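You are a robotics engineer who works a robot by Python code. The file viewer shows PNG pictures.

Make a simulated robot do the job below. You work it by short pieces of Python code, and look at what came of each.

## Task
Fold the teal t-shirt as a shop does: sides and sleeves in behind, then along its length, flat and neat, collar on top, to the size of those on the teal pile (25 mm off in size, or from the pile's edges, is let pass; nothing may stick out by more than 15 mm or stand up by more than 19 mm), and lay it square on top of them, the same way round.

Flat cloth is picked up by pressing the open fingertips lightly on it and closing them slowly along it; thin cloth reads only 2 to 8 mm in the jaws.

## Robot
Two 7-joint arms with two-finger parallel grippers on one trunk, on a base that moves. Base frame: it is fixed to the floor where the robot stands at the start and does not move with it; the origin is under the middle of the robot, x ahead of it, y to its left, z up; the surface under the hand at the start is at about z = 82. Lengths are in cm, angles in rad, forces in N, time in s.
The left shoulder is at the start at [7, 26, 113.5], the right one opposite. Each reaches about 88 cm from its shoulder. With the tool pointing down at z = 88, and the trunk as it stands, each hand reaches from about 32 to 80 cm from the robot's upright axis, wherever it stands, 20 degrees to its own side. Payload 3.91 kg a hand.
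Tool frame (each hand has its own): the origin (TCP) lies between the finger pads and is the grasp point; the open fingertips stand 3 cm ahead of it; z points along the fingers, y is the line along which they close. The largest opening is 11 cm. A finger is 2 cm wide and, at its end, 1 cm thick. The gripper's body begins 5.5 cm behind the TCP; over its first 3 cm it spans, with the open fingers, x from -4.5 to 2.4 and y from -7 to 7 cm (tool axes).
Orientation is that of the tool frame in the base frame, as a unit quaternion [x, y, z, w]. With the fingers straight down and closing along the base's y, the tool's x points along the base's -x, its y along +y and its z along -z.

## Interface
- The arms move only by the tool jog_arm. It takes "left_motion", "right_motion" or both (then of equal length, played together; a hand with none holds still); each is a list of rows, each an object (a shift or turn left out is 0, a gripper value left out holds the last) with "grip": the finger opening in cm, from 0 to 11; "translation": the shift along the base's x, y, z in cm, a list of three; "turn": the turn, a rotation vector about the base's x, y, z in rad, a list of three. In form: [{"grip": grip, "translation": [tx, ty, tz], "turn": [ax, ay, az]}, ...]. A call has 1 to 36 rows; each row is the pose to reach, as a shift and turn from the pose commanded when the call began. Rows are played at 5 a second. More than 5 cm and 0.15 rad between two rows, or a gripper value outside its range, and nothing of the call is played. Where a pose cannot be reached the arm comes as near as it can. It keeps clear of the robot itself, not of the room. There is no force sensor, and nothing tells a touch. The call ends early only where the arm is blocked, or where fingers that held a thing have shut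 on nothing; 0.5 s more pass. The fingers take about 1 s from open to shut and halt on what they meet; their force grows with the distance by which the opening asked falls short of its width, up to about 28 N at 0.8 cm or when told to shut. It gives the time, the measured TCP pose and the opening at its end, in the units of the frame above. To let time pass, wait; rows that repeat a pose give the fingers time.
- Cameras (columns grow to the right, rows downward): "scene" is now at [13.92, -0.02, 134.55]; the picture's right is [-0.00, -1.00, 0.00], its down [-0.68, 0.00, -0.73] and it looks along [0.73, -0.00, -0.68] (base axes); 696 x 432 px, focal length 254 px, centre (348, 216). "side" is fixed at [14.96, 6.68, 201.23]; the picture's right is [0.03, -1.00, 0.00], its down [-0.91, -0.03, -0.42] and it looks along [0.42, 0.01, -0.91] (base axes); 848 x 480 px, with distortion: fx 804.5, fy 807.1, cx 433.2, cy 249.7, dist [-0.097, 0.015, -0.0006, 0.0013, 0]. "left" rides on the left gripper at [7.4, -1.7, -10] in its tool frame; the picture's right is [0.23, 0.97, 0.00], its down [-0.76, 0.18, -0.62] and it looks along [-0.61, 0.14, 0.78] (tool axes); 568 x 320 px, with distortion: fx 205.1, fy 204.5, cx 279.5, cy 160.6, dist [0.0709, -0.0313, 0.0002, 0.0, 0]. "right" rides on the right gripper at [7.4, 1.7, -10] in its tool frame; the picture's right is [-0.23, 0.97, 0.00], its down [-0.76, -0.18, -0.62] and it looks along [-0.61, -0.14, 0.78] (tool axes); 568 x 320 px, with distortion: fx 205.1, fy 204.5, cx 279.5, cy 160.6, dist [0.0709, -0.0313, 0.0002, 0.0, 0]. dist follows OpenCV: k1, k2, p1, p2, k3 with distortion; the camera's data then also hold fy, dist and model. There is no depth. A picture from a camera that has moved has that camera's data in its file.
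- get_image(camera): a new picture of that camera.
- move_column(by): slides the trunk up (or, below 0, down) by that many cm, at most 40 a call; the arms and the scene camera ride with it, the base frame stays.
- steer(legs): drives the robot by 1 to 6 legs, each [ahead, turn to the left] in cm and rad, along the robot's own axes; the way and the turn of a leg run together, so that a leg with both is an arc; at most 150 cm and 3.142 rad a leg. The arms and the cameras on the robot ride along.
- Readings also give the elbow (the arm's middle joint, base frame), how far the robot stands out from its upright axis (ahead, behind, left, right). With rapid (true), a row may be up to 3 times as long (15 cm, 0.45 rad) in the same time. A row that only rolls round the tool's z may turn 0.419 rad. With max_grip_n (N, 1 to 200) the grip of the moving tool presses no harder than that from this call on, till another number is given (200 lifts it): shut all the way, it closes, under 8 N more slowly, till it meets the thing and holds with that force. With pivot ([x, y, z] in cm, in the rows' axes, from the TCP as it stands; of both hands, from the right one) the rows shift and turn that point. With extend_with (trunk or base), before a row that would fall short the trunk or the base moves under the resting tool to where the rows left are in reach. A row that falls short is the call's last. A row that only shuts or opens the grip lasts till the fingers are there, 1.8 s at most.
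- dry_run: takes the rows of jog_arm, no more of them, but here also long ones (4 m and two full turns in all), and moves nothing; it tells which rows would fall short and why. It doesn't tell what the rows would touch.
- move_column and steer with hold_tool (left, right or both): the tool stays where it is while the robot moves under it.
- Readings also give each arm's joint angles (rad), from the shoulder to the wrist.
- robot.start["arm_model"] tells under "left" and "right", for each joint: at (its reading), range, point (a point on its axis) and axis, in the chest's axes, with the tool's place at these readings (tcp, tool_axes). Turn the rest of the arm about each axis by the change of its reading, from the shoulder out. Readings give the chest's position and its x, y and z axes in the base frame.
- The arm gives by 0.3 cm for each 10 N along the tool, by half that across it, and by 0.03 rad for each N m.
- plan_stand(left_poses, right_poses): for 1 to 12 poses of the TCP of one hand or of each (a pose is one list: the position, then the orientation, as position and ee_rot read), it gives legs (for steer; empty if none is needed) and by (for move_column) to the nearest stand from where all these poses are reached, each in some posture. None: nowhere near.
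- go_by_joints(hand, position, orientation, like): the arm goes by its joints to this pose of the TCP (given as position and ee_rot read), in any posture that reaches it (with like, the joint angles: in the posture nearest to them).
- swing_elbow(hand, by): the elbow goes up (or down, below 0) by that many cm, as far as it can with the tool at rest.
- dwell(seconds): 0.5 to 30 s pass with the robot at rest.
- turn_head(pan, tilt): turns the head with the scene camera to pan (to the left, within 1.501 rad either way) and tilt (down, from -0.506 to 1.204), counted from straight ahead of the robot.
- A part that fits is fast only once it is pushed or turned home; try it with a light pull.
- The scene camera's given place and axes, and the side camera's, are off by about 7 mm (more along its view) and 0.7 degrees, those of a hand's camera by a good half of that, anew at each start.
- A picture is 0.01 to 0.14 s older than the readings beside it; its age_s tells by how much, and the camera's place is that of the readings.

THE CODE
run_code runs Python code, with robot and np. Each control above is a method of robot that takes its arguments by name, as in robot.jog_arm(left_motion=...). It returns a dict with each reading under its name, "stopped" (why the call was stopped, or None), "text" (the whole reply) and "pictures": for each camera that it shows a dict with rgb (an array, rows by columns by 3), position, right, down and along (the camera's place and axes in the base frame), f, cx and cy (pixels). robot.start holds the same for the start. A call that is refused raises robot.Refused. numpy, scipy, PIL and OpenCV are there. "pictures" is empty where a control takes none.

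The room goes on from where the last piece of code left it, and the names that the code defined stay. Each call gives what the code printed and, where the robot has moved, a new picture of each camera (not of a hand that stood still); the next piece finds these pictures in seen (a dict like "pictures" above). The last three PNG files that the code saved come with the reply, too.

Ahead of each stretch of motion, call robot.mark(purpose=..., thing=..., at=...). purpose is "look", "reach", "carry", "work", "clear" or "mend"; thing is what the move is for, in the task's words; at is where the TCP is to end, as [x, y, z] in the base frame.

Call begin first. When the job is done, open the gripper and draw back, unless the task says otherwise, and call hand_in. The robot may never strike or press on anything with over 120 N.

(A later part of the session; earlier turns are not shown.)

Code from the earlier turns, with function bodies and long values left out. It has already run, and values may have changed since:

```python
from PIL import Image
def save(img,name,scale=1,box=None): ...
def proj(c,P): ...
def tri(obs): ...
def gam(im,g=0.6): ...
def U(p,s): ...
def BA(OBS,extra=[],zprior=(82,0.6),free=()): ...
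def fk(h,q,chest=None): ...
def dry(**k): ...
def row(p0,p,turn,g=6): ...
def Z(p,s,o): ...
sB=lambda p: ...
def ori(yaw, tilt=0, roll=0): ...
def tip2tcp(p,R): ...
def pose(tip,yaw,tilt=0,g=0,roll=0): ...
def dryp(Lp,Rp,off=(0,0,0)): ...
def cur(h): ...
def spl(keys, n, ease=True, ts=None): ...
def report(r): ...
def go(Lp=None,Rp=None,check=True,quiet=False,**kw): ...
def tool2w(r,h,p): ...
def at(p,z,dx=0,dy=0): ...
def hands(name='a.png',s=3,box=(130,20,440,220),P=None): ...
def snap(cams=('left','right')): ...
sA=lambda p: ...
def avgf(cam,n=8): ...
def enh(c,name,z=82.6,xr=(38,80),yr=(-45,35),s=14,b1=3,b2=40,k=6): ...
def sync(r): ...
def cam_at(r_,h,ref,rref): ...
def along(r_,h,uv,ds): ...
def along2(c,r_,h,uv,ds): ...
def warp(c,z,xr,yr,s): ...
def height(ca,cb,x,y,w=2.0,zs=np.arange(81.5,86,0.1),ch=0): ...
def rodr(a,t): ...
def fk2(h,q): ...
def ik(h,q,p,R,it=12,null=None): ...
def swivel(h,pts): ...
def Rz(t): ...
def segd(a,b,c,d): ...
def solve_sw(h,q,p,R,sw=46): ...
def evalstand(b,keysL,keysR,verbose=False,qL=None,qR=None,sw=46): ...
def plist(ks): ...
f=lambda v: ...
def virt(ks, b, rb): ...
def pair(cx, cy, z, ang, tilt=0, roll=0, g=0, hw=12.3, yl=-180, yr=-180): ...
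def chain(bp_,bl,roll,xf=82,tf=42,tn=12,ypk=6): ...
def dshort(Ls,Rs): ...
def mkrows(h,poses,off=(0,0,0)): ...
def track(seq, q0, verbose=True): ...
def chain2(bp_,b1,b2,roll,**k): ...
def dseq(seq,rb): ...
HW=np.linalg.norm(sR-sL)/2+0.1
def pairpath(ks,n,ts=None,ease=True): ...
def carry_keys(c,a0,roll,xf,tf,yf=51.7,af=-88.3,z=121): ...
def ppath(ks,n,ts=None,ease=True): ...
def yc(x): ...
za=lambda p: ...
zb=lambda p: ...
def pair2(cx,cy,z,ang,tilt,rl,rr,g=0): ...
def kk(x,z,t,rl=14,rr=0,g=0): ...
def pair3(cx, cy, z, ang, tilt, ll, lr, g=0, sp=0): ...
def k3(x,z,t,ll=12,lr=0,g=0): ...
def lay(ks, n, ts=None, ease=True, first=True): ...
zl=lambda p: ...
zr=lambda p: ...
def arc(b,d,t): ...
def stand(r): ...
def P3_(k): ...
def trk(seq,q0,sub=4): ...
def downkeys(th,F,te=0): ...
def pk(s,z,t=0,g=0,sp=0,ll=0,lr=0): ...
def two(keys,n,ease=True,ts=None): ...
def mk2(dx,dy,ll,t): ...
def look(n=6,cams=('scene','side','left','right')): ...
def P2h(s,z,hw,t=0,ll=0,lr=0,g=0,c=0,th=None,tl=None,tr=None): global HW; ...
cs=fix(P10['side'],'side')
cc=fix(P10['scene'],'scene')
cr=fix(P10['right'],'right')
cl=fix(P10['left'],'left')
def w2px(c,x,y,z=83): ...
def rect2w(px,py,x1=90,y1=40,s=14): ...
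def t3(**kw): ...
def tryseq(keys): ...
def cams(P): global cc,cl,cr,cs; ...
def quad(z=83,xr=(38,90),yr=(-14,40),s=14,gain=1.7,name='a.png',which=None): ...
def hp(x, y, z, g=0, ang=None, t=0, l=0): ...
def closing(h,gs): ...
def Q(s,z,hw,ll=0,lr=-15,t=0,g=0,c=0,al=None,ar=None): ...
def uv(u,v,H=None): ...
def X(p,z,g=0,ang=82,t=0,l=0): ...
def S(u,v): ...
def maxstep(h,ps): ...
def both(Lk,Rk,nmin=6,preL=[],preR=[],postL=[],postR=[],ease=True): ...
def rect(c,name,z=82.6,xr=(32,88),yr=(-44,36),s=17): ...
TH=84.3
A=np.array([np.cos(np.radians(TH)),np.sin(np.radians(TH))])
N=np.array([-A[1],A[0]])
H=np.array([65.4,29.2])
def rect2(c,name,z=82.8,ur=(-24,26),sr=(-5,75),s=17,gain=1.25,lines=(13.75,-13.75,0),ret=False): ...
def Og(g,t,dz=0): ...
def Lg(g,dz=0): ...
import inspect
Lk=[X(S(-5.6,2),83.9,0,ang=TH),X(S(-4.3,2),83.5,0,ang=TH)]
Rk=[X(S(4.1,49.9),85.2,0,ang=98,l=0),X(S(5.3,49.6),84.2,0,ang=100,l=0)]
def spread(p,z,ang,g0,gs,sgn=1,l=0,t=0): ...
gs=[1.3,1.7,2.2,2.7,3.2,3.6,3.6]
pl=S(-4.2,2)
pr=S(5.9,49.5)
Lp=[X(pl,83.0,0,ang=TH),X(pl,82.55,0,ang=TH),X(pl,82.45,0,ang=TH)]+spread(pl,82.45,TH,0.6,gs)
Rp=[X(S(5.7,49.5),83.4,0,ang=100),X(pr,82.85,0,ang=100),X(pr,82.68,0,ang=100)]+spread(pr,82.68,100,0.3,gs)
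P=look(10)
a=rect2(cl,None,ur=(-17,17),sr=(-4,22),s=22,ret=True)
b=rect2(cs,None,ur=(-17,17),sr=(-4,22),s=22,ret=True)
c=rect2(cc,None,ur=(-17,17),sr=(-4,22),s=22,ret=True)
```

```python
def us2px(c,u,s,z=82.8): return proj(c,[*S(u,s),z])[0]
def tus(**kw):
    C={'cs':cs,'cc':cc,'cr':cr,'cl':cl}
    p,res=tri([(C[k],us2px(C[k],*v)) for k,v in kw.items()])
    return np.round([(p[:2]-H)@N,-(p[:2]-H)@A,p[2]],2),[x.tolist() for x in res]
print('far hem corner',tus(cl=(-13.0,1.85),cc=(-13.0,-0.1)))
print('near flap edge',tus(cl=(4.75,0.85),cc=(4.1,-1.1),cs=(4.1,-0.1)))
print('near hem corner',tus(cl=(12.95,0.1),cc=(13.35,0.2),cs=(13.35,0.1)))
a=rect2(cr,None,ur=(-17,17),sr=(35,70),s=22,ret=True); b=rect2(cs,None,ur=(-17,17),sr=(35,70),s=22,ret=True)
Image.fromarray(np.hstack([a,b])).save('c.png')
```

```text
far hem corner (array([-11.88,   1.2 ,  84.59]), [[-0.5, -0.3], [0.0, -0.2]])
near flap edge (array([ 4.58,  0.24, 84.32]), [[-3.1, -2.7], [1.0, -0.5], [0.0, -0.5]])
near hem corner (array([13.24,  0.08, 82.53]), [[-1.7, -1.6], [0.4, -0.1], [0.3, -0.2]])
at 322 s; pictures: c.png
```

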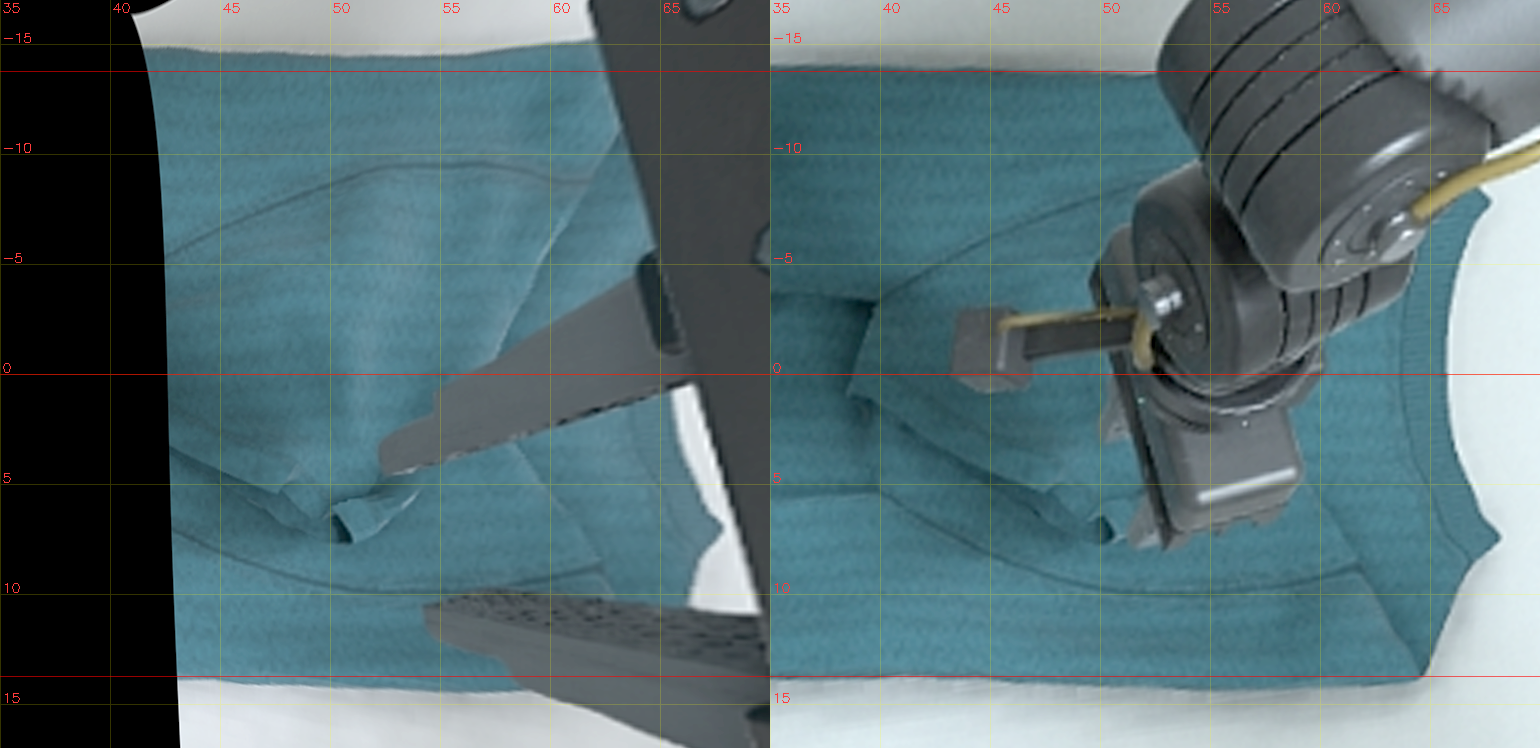

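```python
robot.mark(purpose="work",thing="teal t-shirt: smooth the hem corner and the flap edge flat",at=[*S(5.5,1.6).round(1).tolist(),85.5])
L1=spl([cur('left'),X(S(-9.5,1.5),87.0,1.5,ang=TH),X(S(-10.9,1.4),84.9,1.3,ang=TH)],5)
L1+=[X(S(-11.7,1.3),83.7,1.3,ang=TH),X(S(-12.1,1.2),82.8,1.3,ang=TH),X(S(-12.1,1.2),82.4,1.3,ang=TH),X(S(-12.1,1.2),82.4,1.3,ang=TH),X(S(-12.1,1.2),83.4,1.3,ang=TH)]
L1+=spl([L1[-1],X(S(-10.5,1.3),86.5,1.3,ang=TH),X(S(0,1.5),88.3,1.3,ang=TH),X(S(7.8,1.6),86.3,1.3,ang=TH),X(S(8.3,1.6),84.0,1.3,ang=TH)],8)
p=S(8.3,1.6)
L1+=[X(p,82.9,1.3,ang=TH),X(p,82.5,1.3,ang=TH)]+spread(p,82.5,TH,1.3,[1.9,2.6,3.3,4.0,4.7,5.4,5.4],sgn=-1)
for dz in (0.8,3,6): L1.append((L1[26][0]+[0,0,dz],L1[26][1],5.4))
print(len(L1),maxstep('left',L1))
r=go(L1,None)
P=look(6); cams(P)
save(gam(P['left']['rgb']),'a.png',3,(60,0,560,260))
a=rect2(cl,None,ur=(-17,17),sr=(-4,22),s=22,ret=True); b=rect2(cs,None,ur=(-17,17),sr=(-4,22),s=22,ret=True); c=rect2(cc,None,ur=(-17,17),sr=(-4,22),s=22,ret=True)
Image.fromarray(np.hstack([a,b,c])).save('c.png')
```

```text
30 (np.float64(4.57855433341639), 0.0)
t 328.5 stopped None
left tcp [58.99 28.21 91.4 ] tip [58.99 28.21 88.4 ] err [-0.03 -0.02 -0.1 ] rot [-0.08 -0.08  0.02] g 5.44 q [1.511, 1.084, -1.925, 1.801, -1.178, -0.117, 0.593] elbow [41.7, 41.1, 127.3]
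right tcp [ 52.93 -19.73  93.65] tip [ 52.93 -19.73  90.65] err [-0.06  0.03 -0.03] rot [ 0.    0.   -0.02] g 3.57 q [1.611, -0.005, -1.991, 1.972, -1.166, -0.122, -1.367] elbow [59.8, -39.9, 129.8]
base [14.91, -17.06, 0.004] chest [14.87, -17.17, 129.53] out [52.0, 28.0, 66.0, 33.0]
at 329 s; pictures: scene, left, side, a.png, c.png
```

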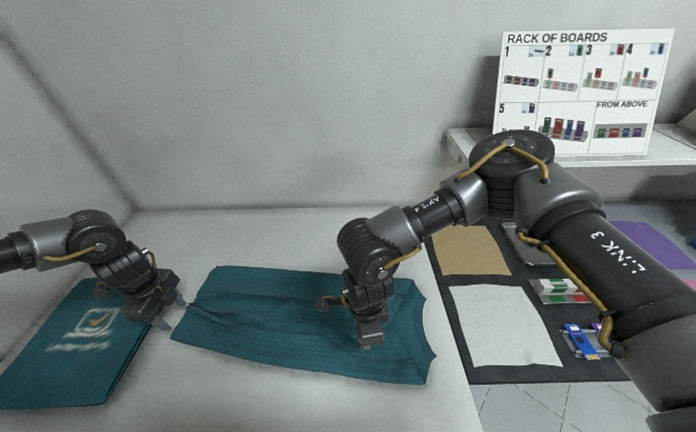

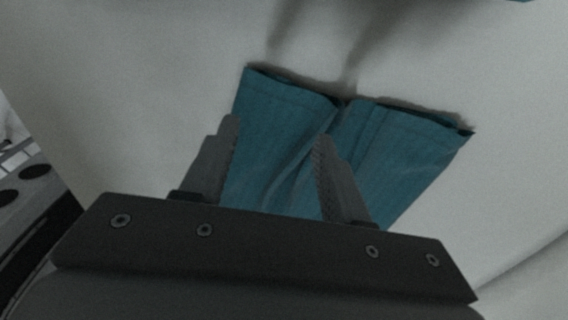

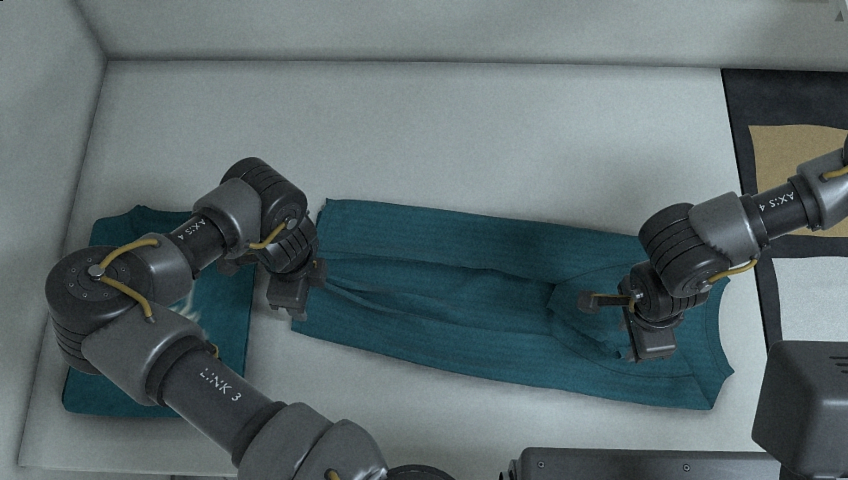

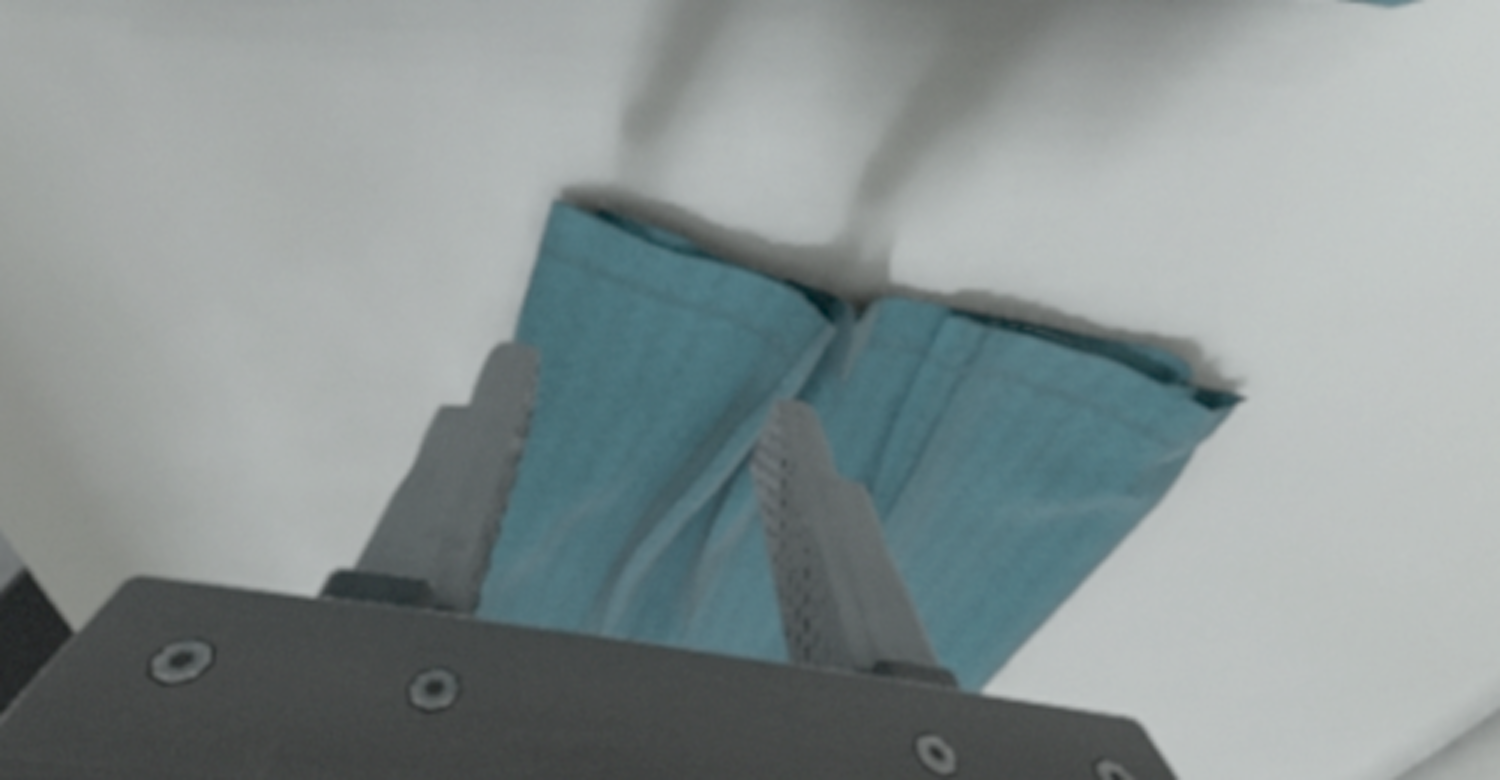

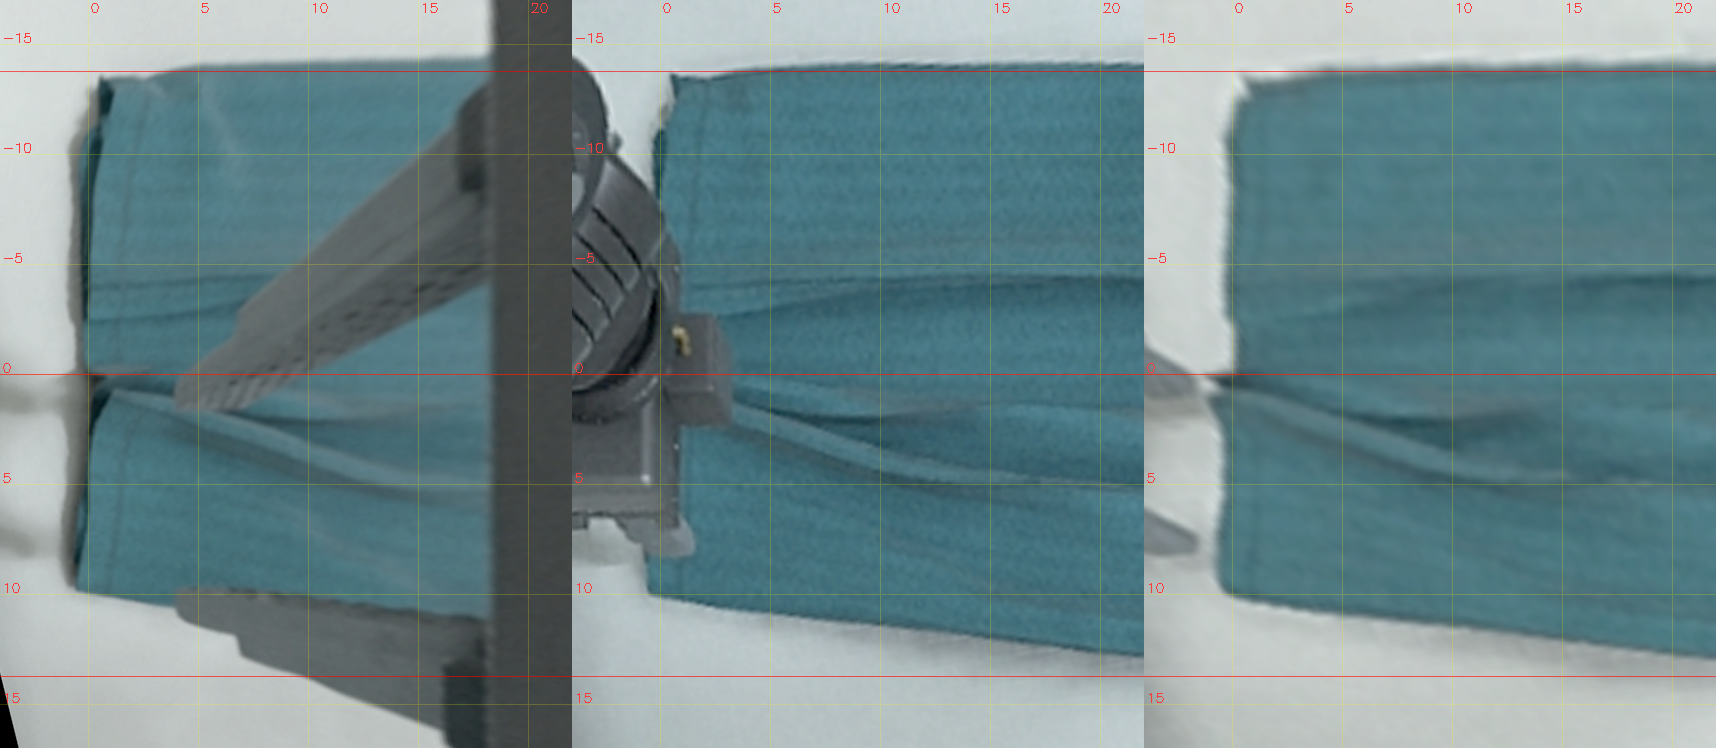

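```python
robot.mark(purpose="mend",thing="teal t-shirt: slide the near hem corner back out",at=[*S(9.9,3.5).round(1).tolist(),85.4])
L1=spl([cur('left'),X(S(6.7,3.3),85,3.0,ang=TH),X(S(6.8,3.4),83.0,3.0,ang=TH)],4)
L1+=[X(S(6.8,3.4),82.4,3.0,ang=TH)]*2
L1+=spl([L1[-1],X(S(9.95,3.7),82.4,3.0,ang=TH+4)],6)
L1+=[L1[-1]]
for dz in (0.8,3,6): L1.append((L1[12][0]+[0,0,dz],L1[12][1],3.0))
print(len(L1),maxstep('left',L1))
r=go(L1,None)
P=look(6); cams(P)
save(gam(P['left']['rgb']),'a.png',3,(60,0,560,260))
a=rect2(cl,None,ur=(-17,17),sr=(-4,22),s=22,ret=True); b=rect2(cs,None,ur=(-17,17),sr=(-4,22),s=22,ret=True); c=rect2(cc,None,ur=(-17,17),sr=(-4,22),s=22,ret=True)
Image.fromarray(np.hstack([a,b,c])).save('c.png')
```

```text
16 (np.float64(3.0), 0.01541707505928328)
t 332.3 stopped None
left tcp [55.11 26.53 91.37] tip [55.12 26.52 88.37] err [-0.02  0.02 -0.03] rot [-0.16 -0.16  0.08] g 3.03 q [1.491, 1.134, -1.92, 1.967, -1.187, -0.19, 0.768] elbow [40.0, 42.0, 127.0]
right tcp [ 52.88 -19.72  93.67] tip [ 52.89 -19.72  90.67] err [-0.11  0.04 -0.01] rot [ 0.01 -0.16 -0.02] g 3.57 q [1.611, -0.005, -1.991, 1.972, -1.166, -0.124, -1.367] elbow [59.8, -39.9, 129.8]
base [14.91, -17.06, 0.004] chest [14.83, -17.14, 129.57] out [52.0, 28.0, 67.0, 32.0]
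at 332 s; pictures: scene, left, side, a.png, c.png
```

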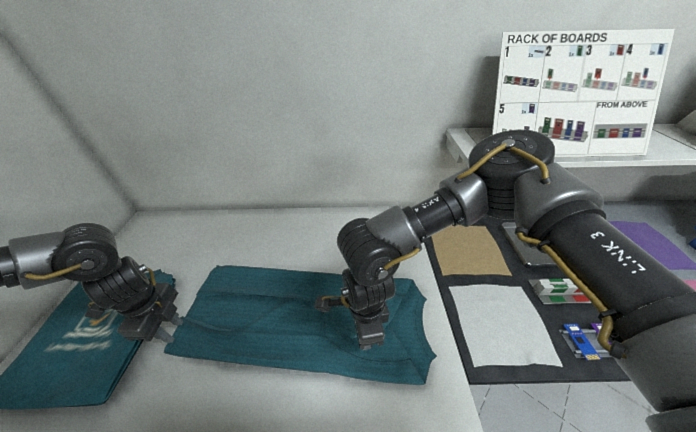

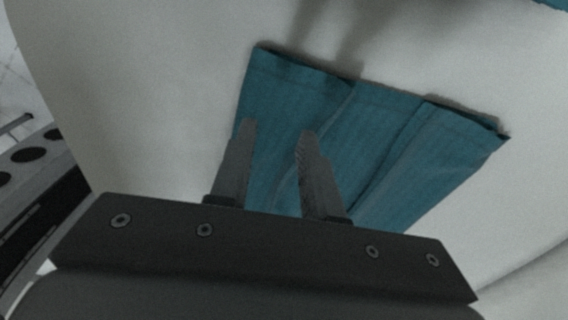

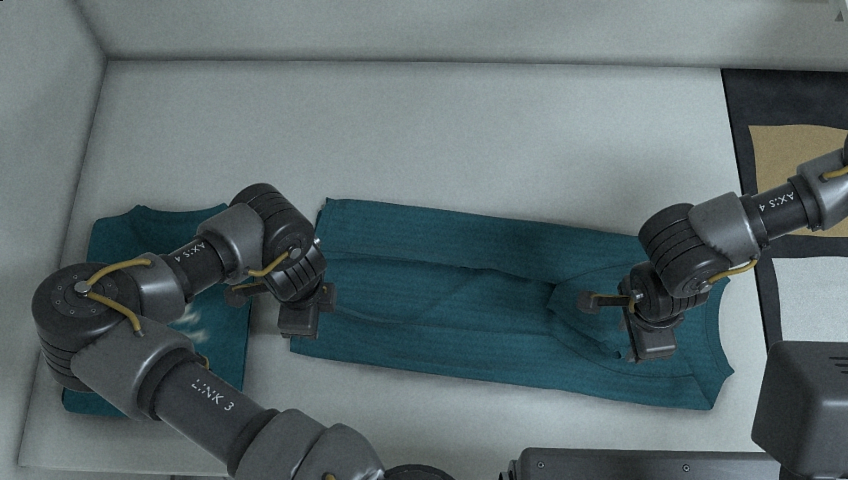

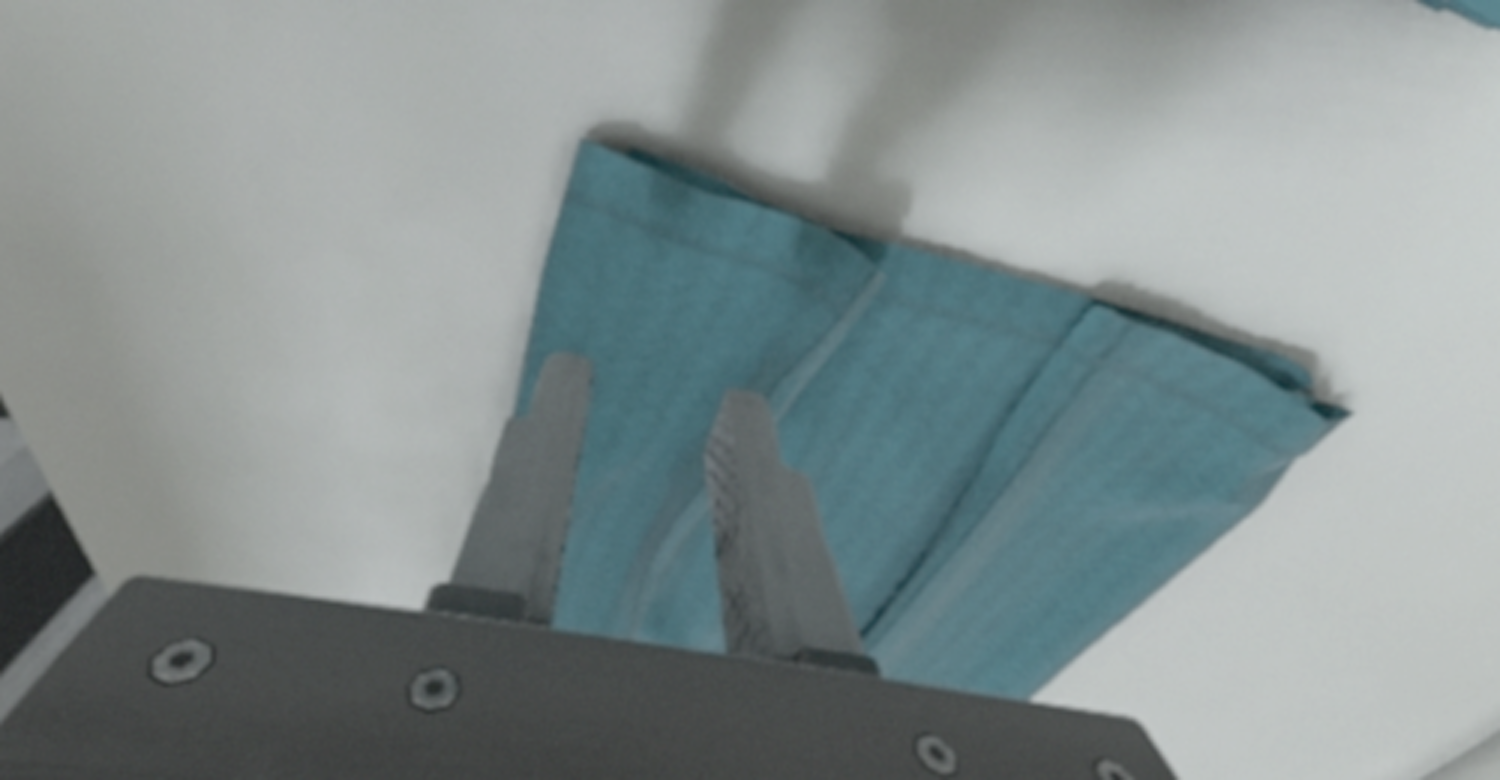

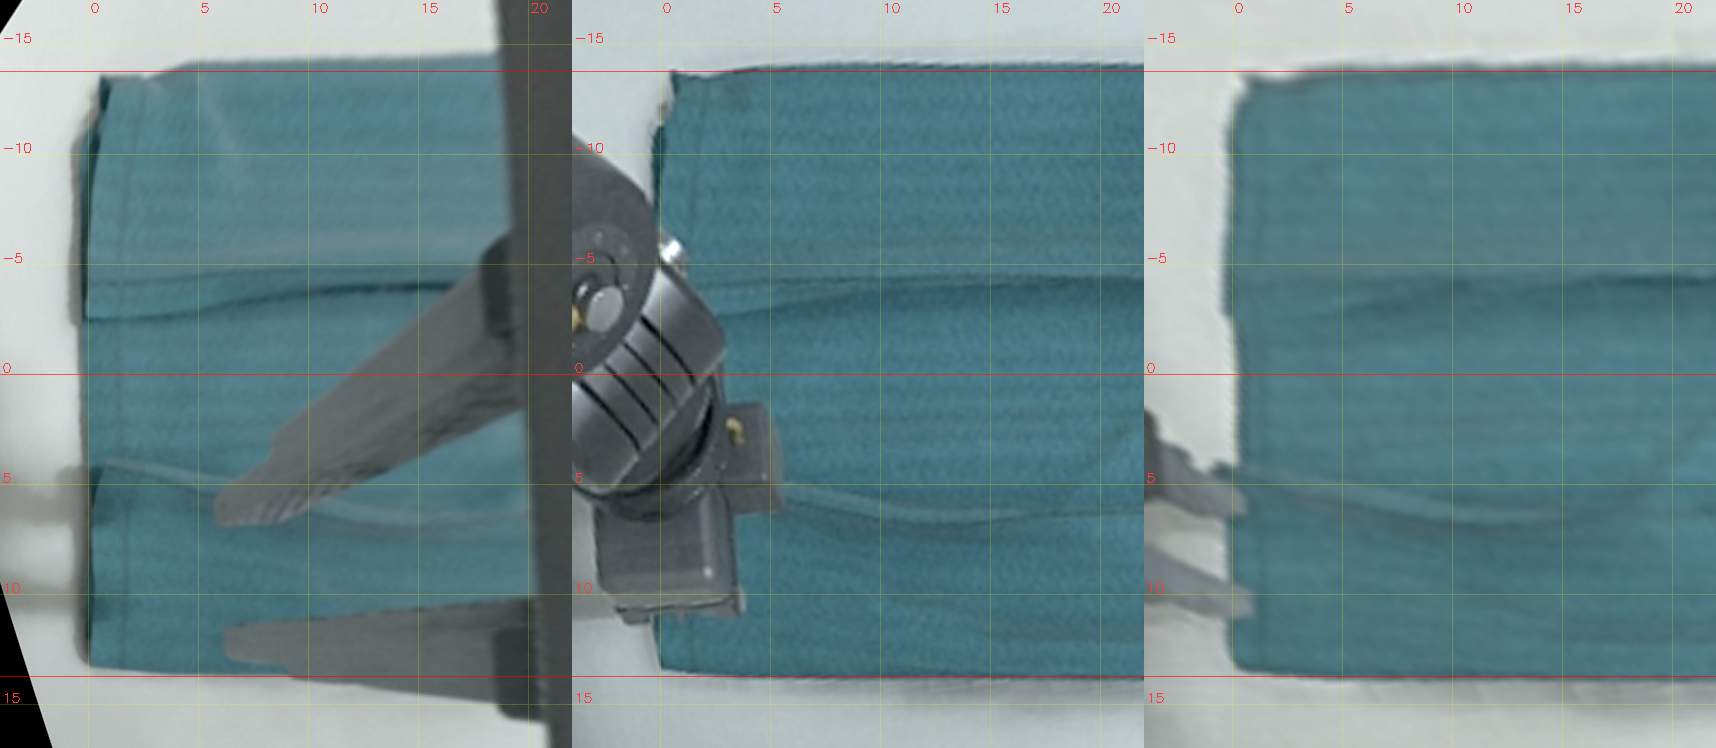

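```python
robot.mark(purpose="work",thing="teal t-shirt: pat the near flap's edge flat",at=[*S(4.9,4.8).round(1).tolist(),85.5])
a_=TH-101
L1=spl([cur('left'),X(S(7.0,4.5),88.0,5.0,ang=TH-55),X(S(5.5,4.8),85.0,6.0,ang=a_)],16,ease=False)
L1+=[X(S(5.2,4.8),83.7,6.0,ang=a_),X(S(4.9,4.8),82.8,6.0,ang=a_),X(S(4.9,4.8),82.45,6.0,ang=a_),X(S(4.9,4.8),82.45,6.0,ang=a_)]
L1+=[X(S(4.9,4.8),83.3,6.0,ang=a_),X(S(5.3,6),86,6.0,ang=a_),X(S(6.2,9.5),89,6.0,ang=a_+4)]
print(len(L1),maxstep('left',L1))
r=go(L1,None)
P=look(6); cams(P)
save(gam(P['left']['rgb']),'a.png',2.5,(0,0,568,260))
a=rect2(cl,None,ur=(-17,17),sr=(-4,22),s=22,ret=True); b=rect2(cs,None,ur=(-17,17),sr=(-4,22),s=22,ret=True); c=rect2(cc,None,ur=(-17,17),sr=(-4,22),s=22,ret=True)
Image.fromarray(np.hstack([a,b,c])).save('c.png')
```

```text
23 (np.float64(4.696807426326956), 0.1191753292638026)
t 337.6 stopped None
left tcp [58.28 20.36 91.95] tip [58.28 20.37 88.95] err [-0.01 -0.   -0.05] rot [ 0.11 -0.01 -0.04] g 6.05 q [1.604, 0.934, -2.042, 1.972, -1.152, -0.152, -0.796] elbow [46.3, 37.8, 128.5]
right tcp [ 52.9  -19.69  93.68] tip [ 52.9  -19.69  90.68] err [-0.09  0.07  0.  ] rot [ 0.    0.   -0.02] g 3.57 q [1.621, -0.003, -1.983, 1.981, -1.171, -0.113, -1.36] elbow [59.8, -40.0, 129.7]
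base [14.91, -17.06, 0.004] chest [14.87, -17.13, 129.03] out [54.0, 28.0, 63.0, 32.0]
at 338 s; pictures: scene, left, side, a.png, c.png
```

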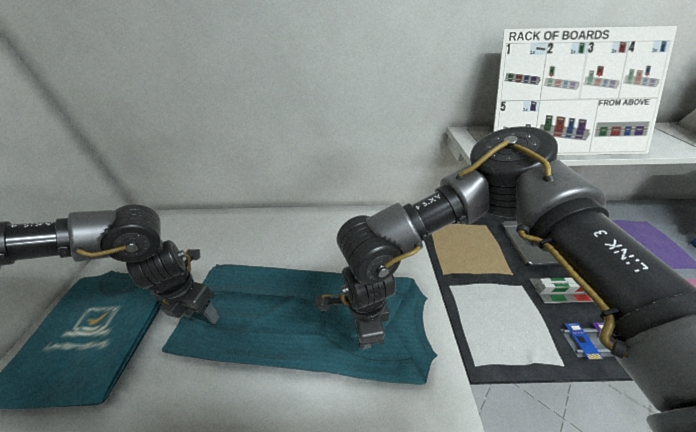

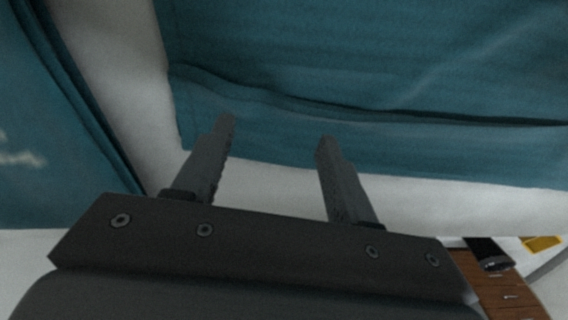

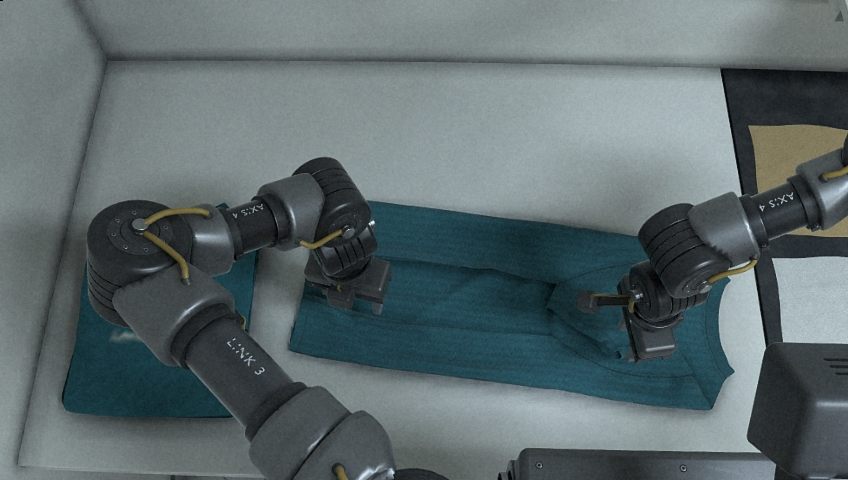

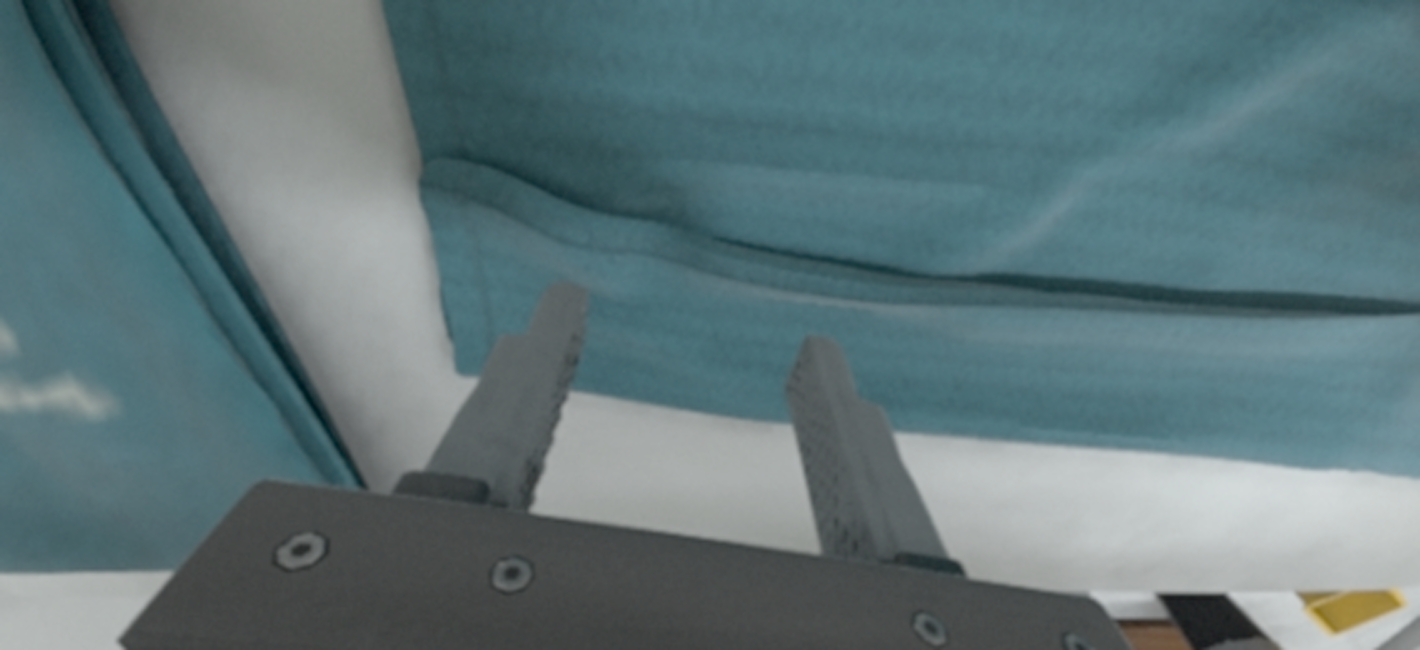

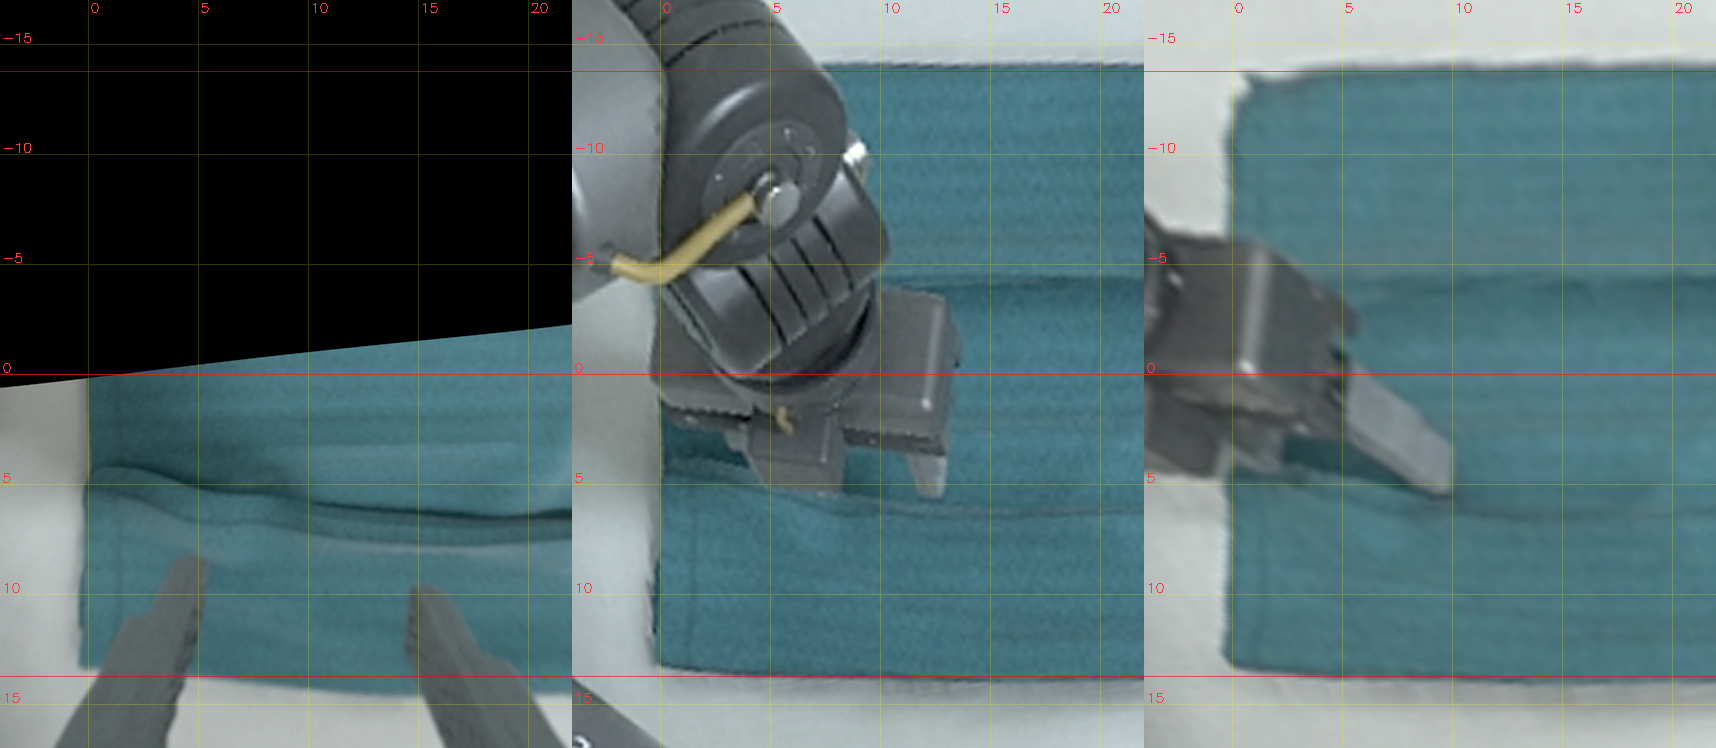

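```python
def QQ(s,z,hw=12,t=0,ll=0,lr=0,g=0,c=0,al=0,ar=0):
    return [X(S(c+hw,s),z,g,ang=TH-90+al,t=t,l=ll),X(S(c-hw,s),z,g,ang=TH-90+ar,t=t,l=lr)]
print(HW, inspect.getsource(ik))
b0=(14.91,-17.06,0.2,16)
import itertools
def ev(seq):
    E,w,out=trk(seq,r); return E.round(1),round(w,1)
for b in [(14.9,-17.06,0),(14.9,-17.06,-10),(14.9,-17.06,-20),(10,-17,-10),(6.6,-17,-8),(10,-17,-20)]:
    B=(*b,16)
    seq=[(X(S(9,30),92,4,ang=TH-90),X(S(-5,57),92,4,ang=45),B),(*QQ(50,90),B),(*QQ(62.7,88),B),(*QQ(62.7,82.3),B),(*QQ(58,87),B),(*QQ(50,90),B),(*QQ(40,91),B),(*QQ(30,91),B)]
    print(b,ev(seq))
    print('   ',tryseq([([k[0],k[1]],(*b,0)) for k in seq]))
```

```text
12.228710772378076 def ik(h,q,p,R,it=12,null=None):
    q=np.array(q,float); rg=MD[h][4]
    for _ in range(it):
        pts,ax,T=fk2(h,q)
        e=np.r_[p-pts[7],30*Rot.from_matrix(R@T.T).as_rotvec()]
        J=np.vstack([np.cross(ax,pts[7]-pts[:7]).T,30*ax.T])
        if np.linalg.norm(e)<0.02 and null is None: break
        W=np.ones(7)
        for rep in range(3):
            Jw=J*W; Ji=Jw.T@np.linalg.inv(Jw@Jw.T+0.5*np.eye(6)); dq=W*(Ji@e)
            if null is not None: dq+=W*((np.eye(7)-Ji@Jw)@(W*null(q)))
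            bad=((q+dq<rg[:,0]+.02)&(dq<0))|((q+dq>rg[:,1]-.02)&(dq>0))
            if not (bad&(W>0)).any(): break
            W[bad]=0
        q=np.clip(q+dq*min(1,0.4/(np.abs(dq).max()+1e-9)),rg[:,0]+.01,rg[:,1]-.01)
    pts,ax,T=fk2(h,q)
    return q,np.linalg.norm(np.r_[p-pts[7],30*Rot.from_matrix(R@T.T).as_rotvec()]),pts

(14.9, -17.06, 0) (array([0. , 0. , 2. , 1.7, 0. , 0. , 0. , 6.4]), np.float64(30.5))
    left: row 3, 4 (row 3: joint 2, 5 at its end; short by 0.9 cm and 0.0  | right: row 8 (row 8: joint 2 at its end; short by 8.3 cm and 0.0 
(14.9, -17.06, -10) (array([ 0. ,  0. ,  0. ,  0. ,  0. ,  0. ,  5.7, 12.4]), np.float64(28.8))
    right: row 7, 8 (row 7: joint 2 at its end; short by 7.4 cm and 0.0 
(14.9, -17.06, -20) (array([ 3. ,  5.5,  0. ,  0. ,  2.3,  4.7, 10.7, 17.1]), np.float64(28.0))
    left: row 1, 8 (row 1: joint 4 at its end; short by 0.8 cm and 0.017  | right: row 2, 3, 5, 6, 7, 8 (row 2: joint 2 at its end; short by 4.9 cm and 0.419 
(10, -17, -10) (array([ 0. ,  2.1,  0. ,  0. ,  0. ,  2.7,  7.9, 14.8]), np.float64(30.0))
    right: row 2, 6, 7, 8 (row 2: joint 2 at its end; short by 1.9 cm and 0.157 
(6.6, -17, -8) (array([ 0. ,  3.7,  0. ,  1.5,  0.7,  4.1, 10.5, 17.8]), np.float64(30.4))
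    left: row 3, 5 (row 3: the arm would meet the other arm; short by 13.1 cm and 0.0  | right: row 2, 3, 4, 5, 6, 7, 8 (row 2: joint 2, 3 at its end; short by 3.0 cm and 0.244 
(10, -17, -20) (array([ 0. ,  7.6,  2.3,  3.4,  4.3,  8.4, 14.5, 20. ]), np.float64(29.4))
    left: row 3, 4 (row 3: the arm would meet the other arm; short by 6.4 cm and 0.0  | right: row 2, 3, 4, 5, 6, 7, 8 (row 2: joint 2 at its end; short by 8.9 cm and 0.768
at 338 s; pictures: scene, side
```

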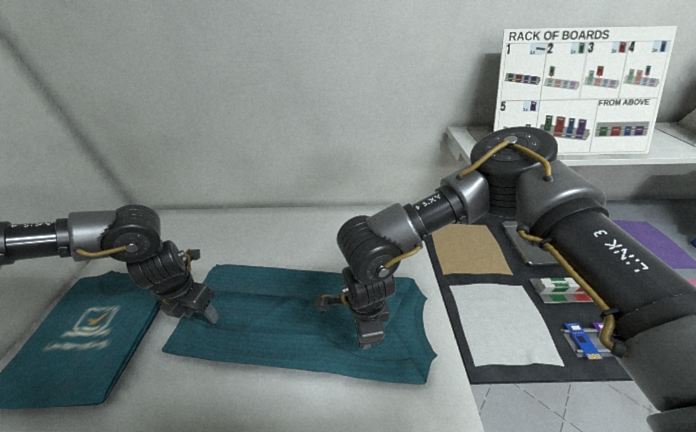

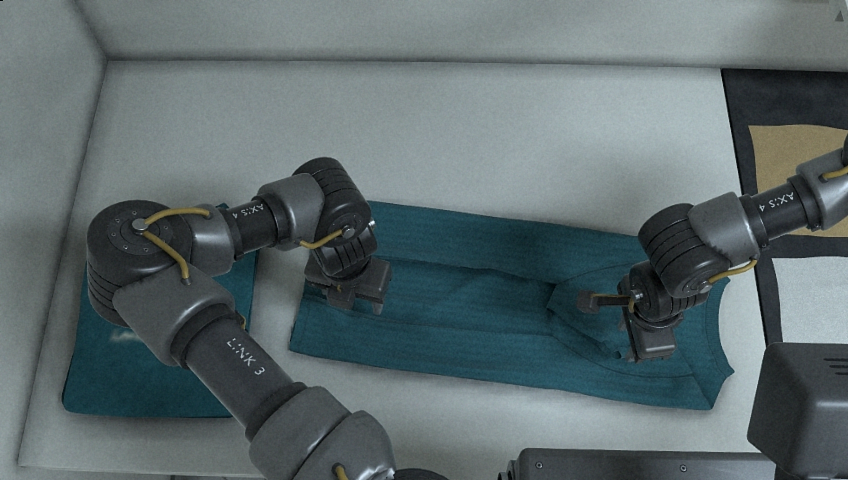

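```python
def zf(s): return np.interp(s,[0.5,4,10,20,45,52,57,60.7],[83.5,85.5,88,89.5,89.5,88.5,86,82.3])
def lrf(s): return np.interp(s,[0,30,50,60.7],[-18,-18,-12,0])
def seqfor(b1,s1,arc1,s2,arc2):
    b2=arc(b1,*arc1); b3=arc(b2,*arc2)
    seq=[(X(S(9,35),92,4,ang=TH-90),X(S(-5,58),92,4,ang=45),b1),(*QQ(62.7,88),b1),(*QQ(62.7,82.3),b1)]
    ss=lambda a,b: np.linspace(a,b,4)[1:]
    K=lambda s,b: (*QQ(s,zf(s),lr=lrf(s)),b)
    seq+=[K(s,b1) for s in ss(60.7,s1)]
    seq+=[K(s1,arc(b1,arc1[0]*f,arc1[1]*f)) for f in (.5,1)]
    seq+=[K(s,b2) for s in ss(s1,s2)]
    seq+=[K(s2,arc(b2,arc2[0]*f,arc2[1]*f)) for f in (.5,1)]
    seq+=[K(s,b3) for s in ss(s2,-1.5)]
    return seq,b2,b3
b1=(14.9,-17.06,-7,16)
for s1,a1,s2,a2 in [(44,(0,0.42),22,(6,0.5)),(42,(0,0.45),20,(6,0.45)),(42,(2,0.45),20,(6,0.45)),(42,(3,0.5),20,(6,0.4))]:
    seq,b2,b3=seqfor(b1,s1,a1,s2,a2)
    print(s1,a1,s2,a2,np.round(b2,1),np.round(b3,1),ev(seq))
    print('   ',tryseq([([k[0],k[1]],(*k[2][:3],0)) for k in seq]))
```

```text
44 (0, 0.42) 22 (6, 0.5) [ 14.9 -17.1  17.1  16. ] [ 20.  -14.   45.7  16. ] (array([ 0. ,  0. ,  0. ,  0. ,  0. ,  0. ,  0. ,  0. ,  0. ,  0. ,  0. ,
        5.8, 13.8,  8.2,  0. ,  0. ]), np.float64(43.2))
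    right: row 16 (row 16: joint 3 at its end; short by 2.7 cm and 0.0 
42 (0, 0.45) 20 (6, 0.45) [ 14.9 -17.1  18.8  16. ] [ 20.  -13.9  44.6  16. ] (array([0. , 0. , 0. , 0. , 0. , 0. , 0. , 0. , 0. , 0. , 0. , 0. , 2.4,
       0. , 0. , 0. ]), np.float64(43.8))
    right: row 11, 16 (row 11: joint 2 at its end; short by 1.0 cm and 0.0 
42 (2, 0.45) 20 (6, 0.45) [ 16.9 -16.9  18.8  16. ] [ 21.9 -13.7  44.6  16. ] (array([0. , 0. , 0. , 0. , 0. , 0. , 0. , 0. , 0. , 0. , 1.2, 0. , 0. ,
       0. , 0. , 2.9]), np.float64(45.4))
    right: row 16 (row 16: joint 3 at its end; short by 2.1 cm and 0.0 
42 (3, 0.5) 20 (6, 0.4) [ 17.8 -16.7  21.6  16. ] [ 22.8 -13.4  44.6  16. ] (array([0. , 0. , 0. , 0. , 0. , 0. , 0. , 0. , 0. , 0. , 0. , 0. , 0. ,
       0. , 0. , 1.4]), np.float64(46.2))
    right: row 16 (row 16: joint 3 at its end; short by 1.7 cm and 0.0
at 338 s; pictures: scene, side
```

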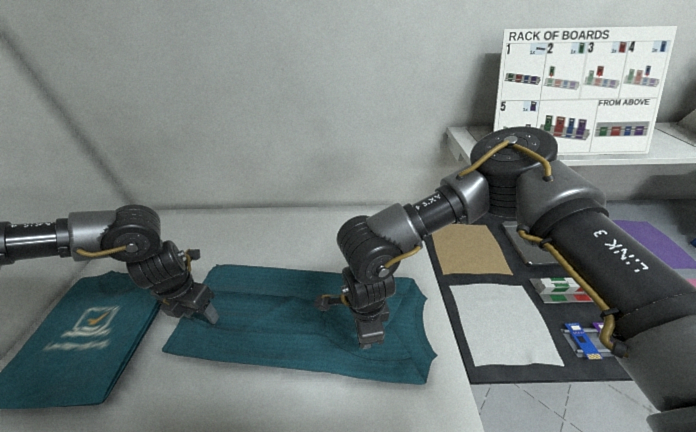

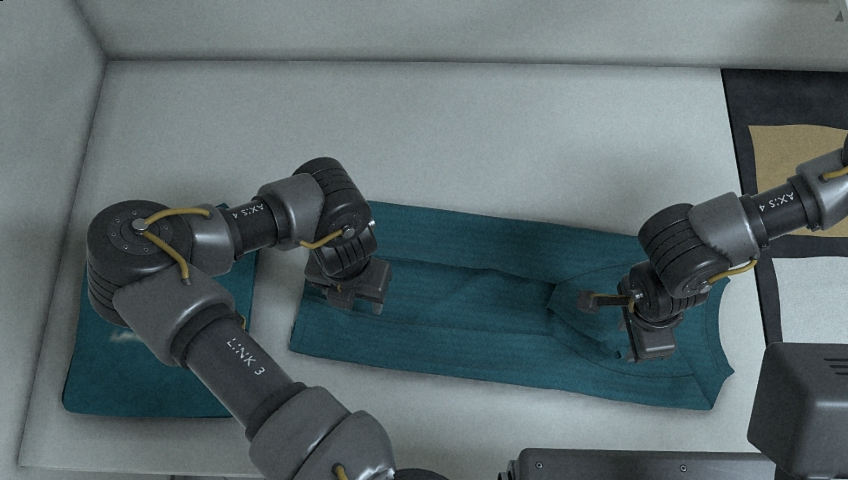

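```python
tgt=QQ(63.0,87.0,t=2.5,g=3.6)
robot.mark(purpose="reach",thing="teal t-shirt: both shoulder corners",at=tgt[0][0].round(1).tolist())
r=robot.steer(legs=[[0,-0.13]]); sync(r); report(r)
Lk=[X(S(10.5,35),92,4.5,ang=TH-92),X(S(12,57),90,3.6,ang=TH-90),tgt[0]]
Rk=[X(S(-4,59),92,3.6,ang=48),X(S(-11,62.5),90,3.6,ang=TH-82),tgt[1]]
Lp,Rp=both(Lk,Rk,nmin=14)
print(len(Lp))
r=go(Lp,Rp)
P=look(6); cams(P)
a=rect2(cl,None,ur=(2,20),sr=(52,72),s=30,ret=True); b=rect2(cr,None,ur=(-20,-2),sr=(52,72),s=30,ret=True)
Image.fromarray(np.hstack([a,b])).save('c.png')
rect2(cs,'a.png',ur=(-22,22),sr=(-5,75),s=15)
rect2(cc,'b.png',ur=(-22,22),sr=(-5,75),s=15)
```

```text
t 339.2 stopped None
left tcp [62.73 14.58 91.89] tip [62.73 14.59 88.89] err [0. 0. 0.] rot [0. 0. 0.] g 6.05 q [1.602, 0.935, -2.042, 1.969, -1.152, -0.15, -0.801] elbow [53.1, 33.3, 128.4]
right tcp [ 52.24 -24.55  93.7 ] tip [ 52.24 -24.56  90.7 ] err [0. 0. 0.] rot [0. 0. 0.] g 3.57 q [1.621, -0.003, -1.983, 1.981, -1.171, -0.113, -1.36] elbow [56.5, -45.6, 129.7]
base [14.94, -17.08, -0.124] chest [14.82, -17.07, 129.05] out [54.0, 28.0, 63.0, 32.0]
20
t 343.7 stopped None
left tcp [ 47.17 -32.55  90.03] tip [ 47.18 -32.42  87.03] err [-0.02 -0.12  0.03] rot [ 0.02  0.01 -0.03] g 3.64 q [1.497, -0.408, -1.972, 1.562, -1.237, -0.045, 0.428] elbow [56.0, -13.9, 125.4]
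right tcp [ 71.07 -34.95  89.97] tip [ 71.09 -34.82  86.97] err [-0.   -0.14 -0.03] rot [ 0.02 -0.11 -0.03] g 3.57 q [1.47, 0.169, -1.874, 1.225, -1.197, 0.033, -0.52] elbow [55.3, -51.9, 124.3]
base [14.94, -17.08, -0.124] chest [14.84, -17.21, 129.03] out [68.0, 28.0, 34.0, 37.0]
at 344 s; pictures: scene, right, left, side, c.png, a.png, b.png
```

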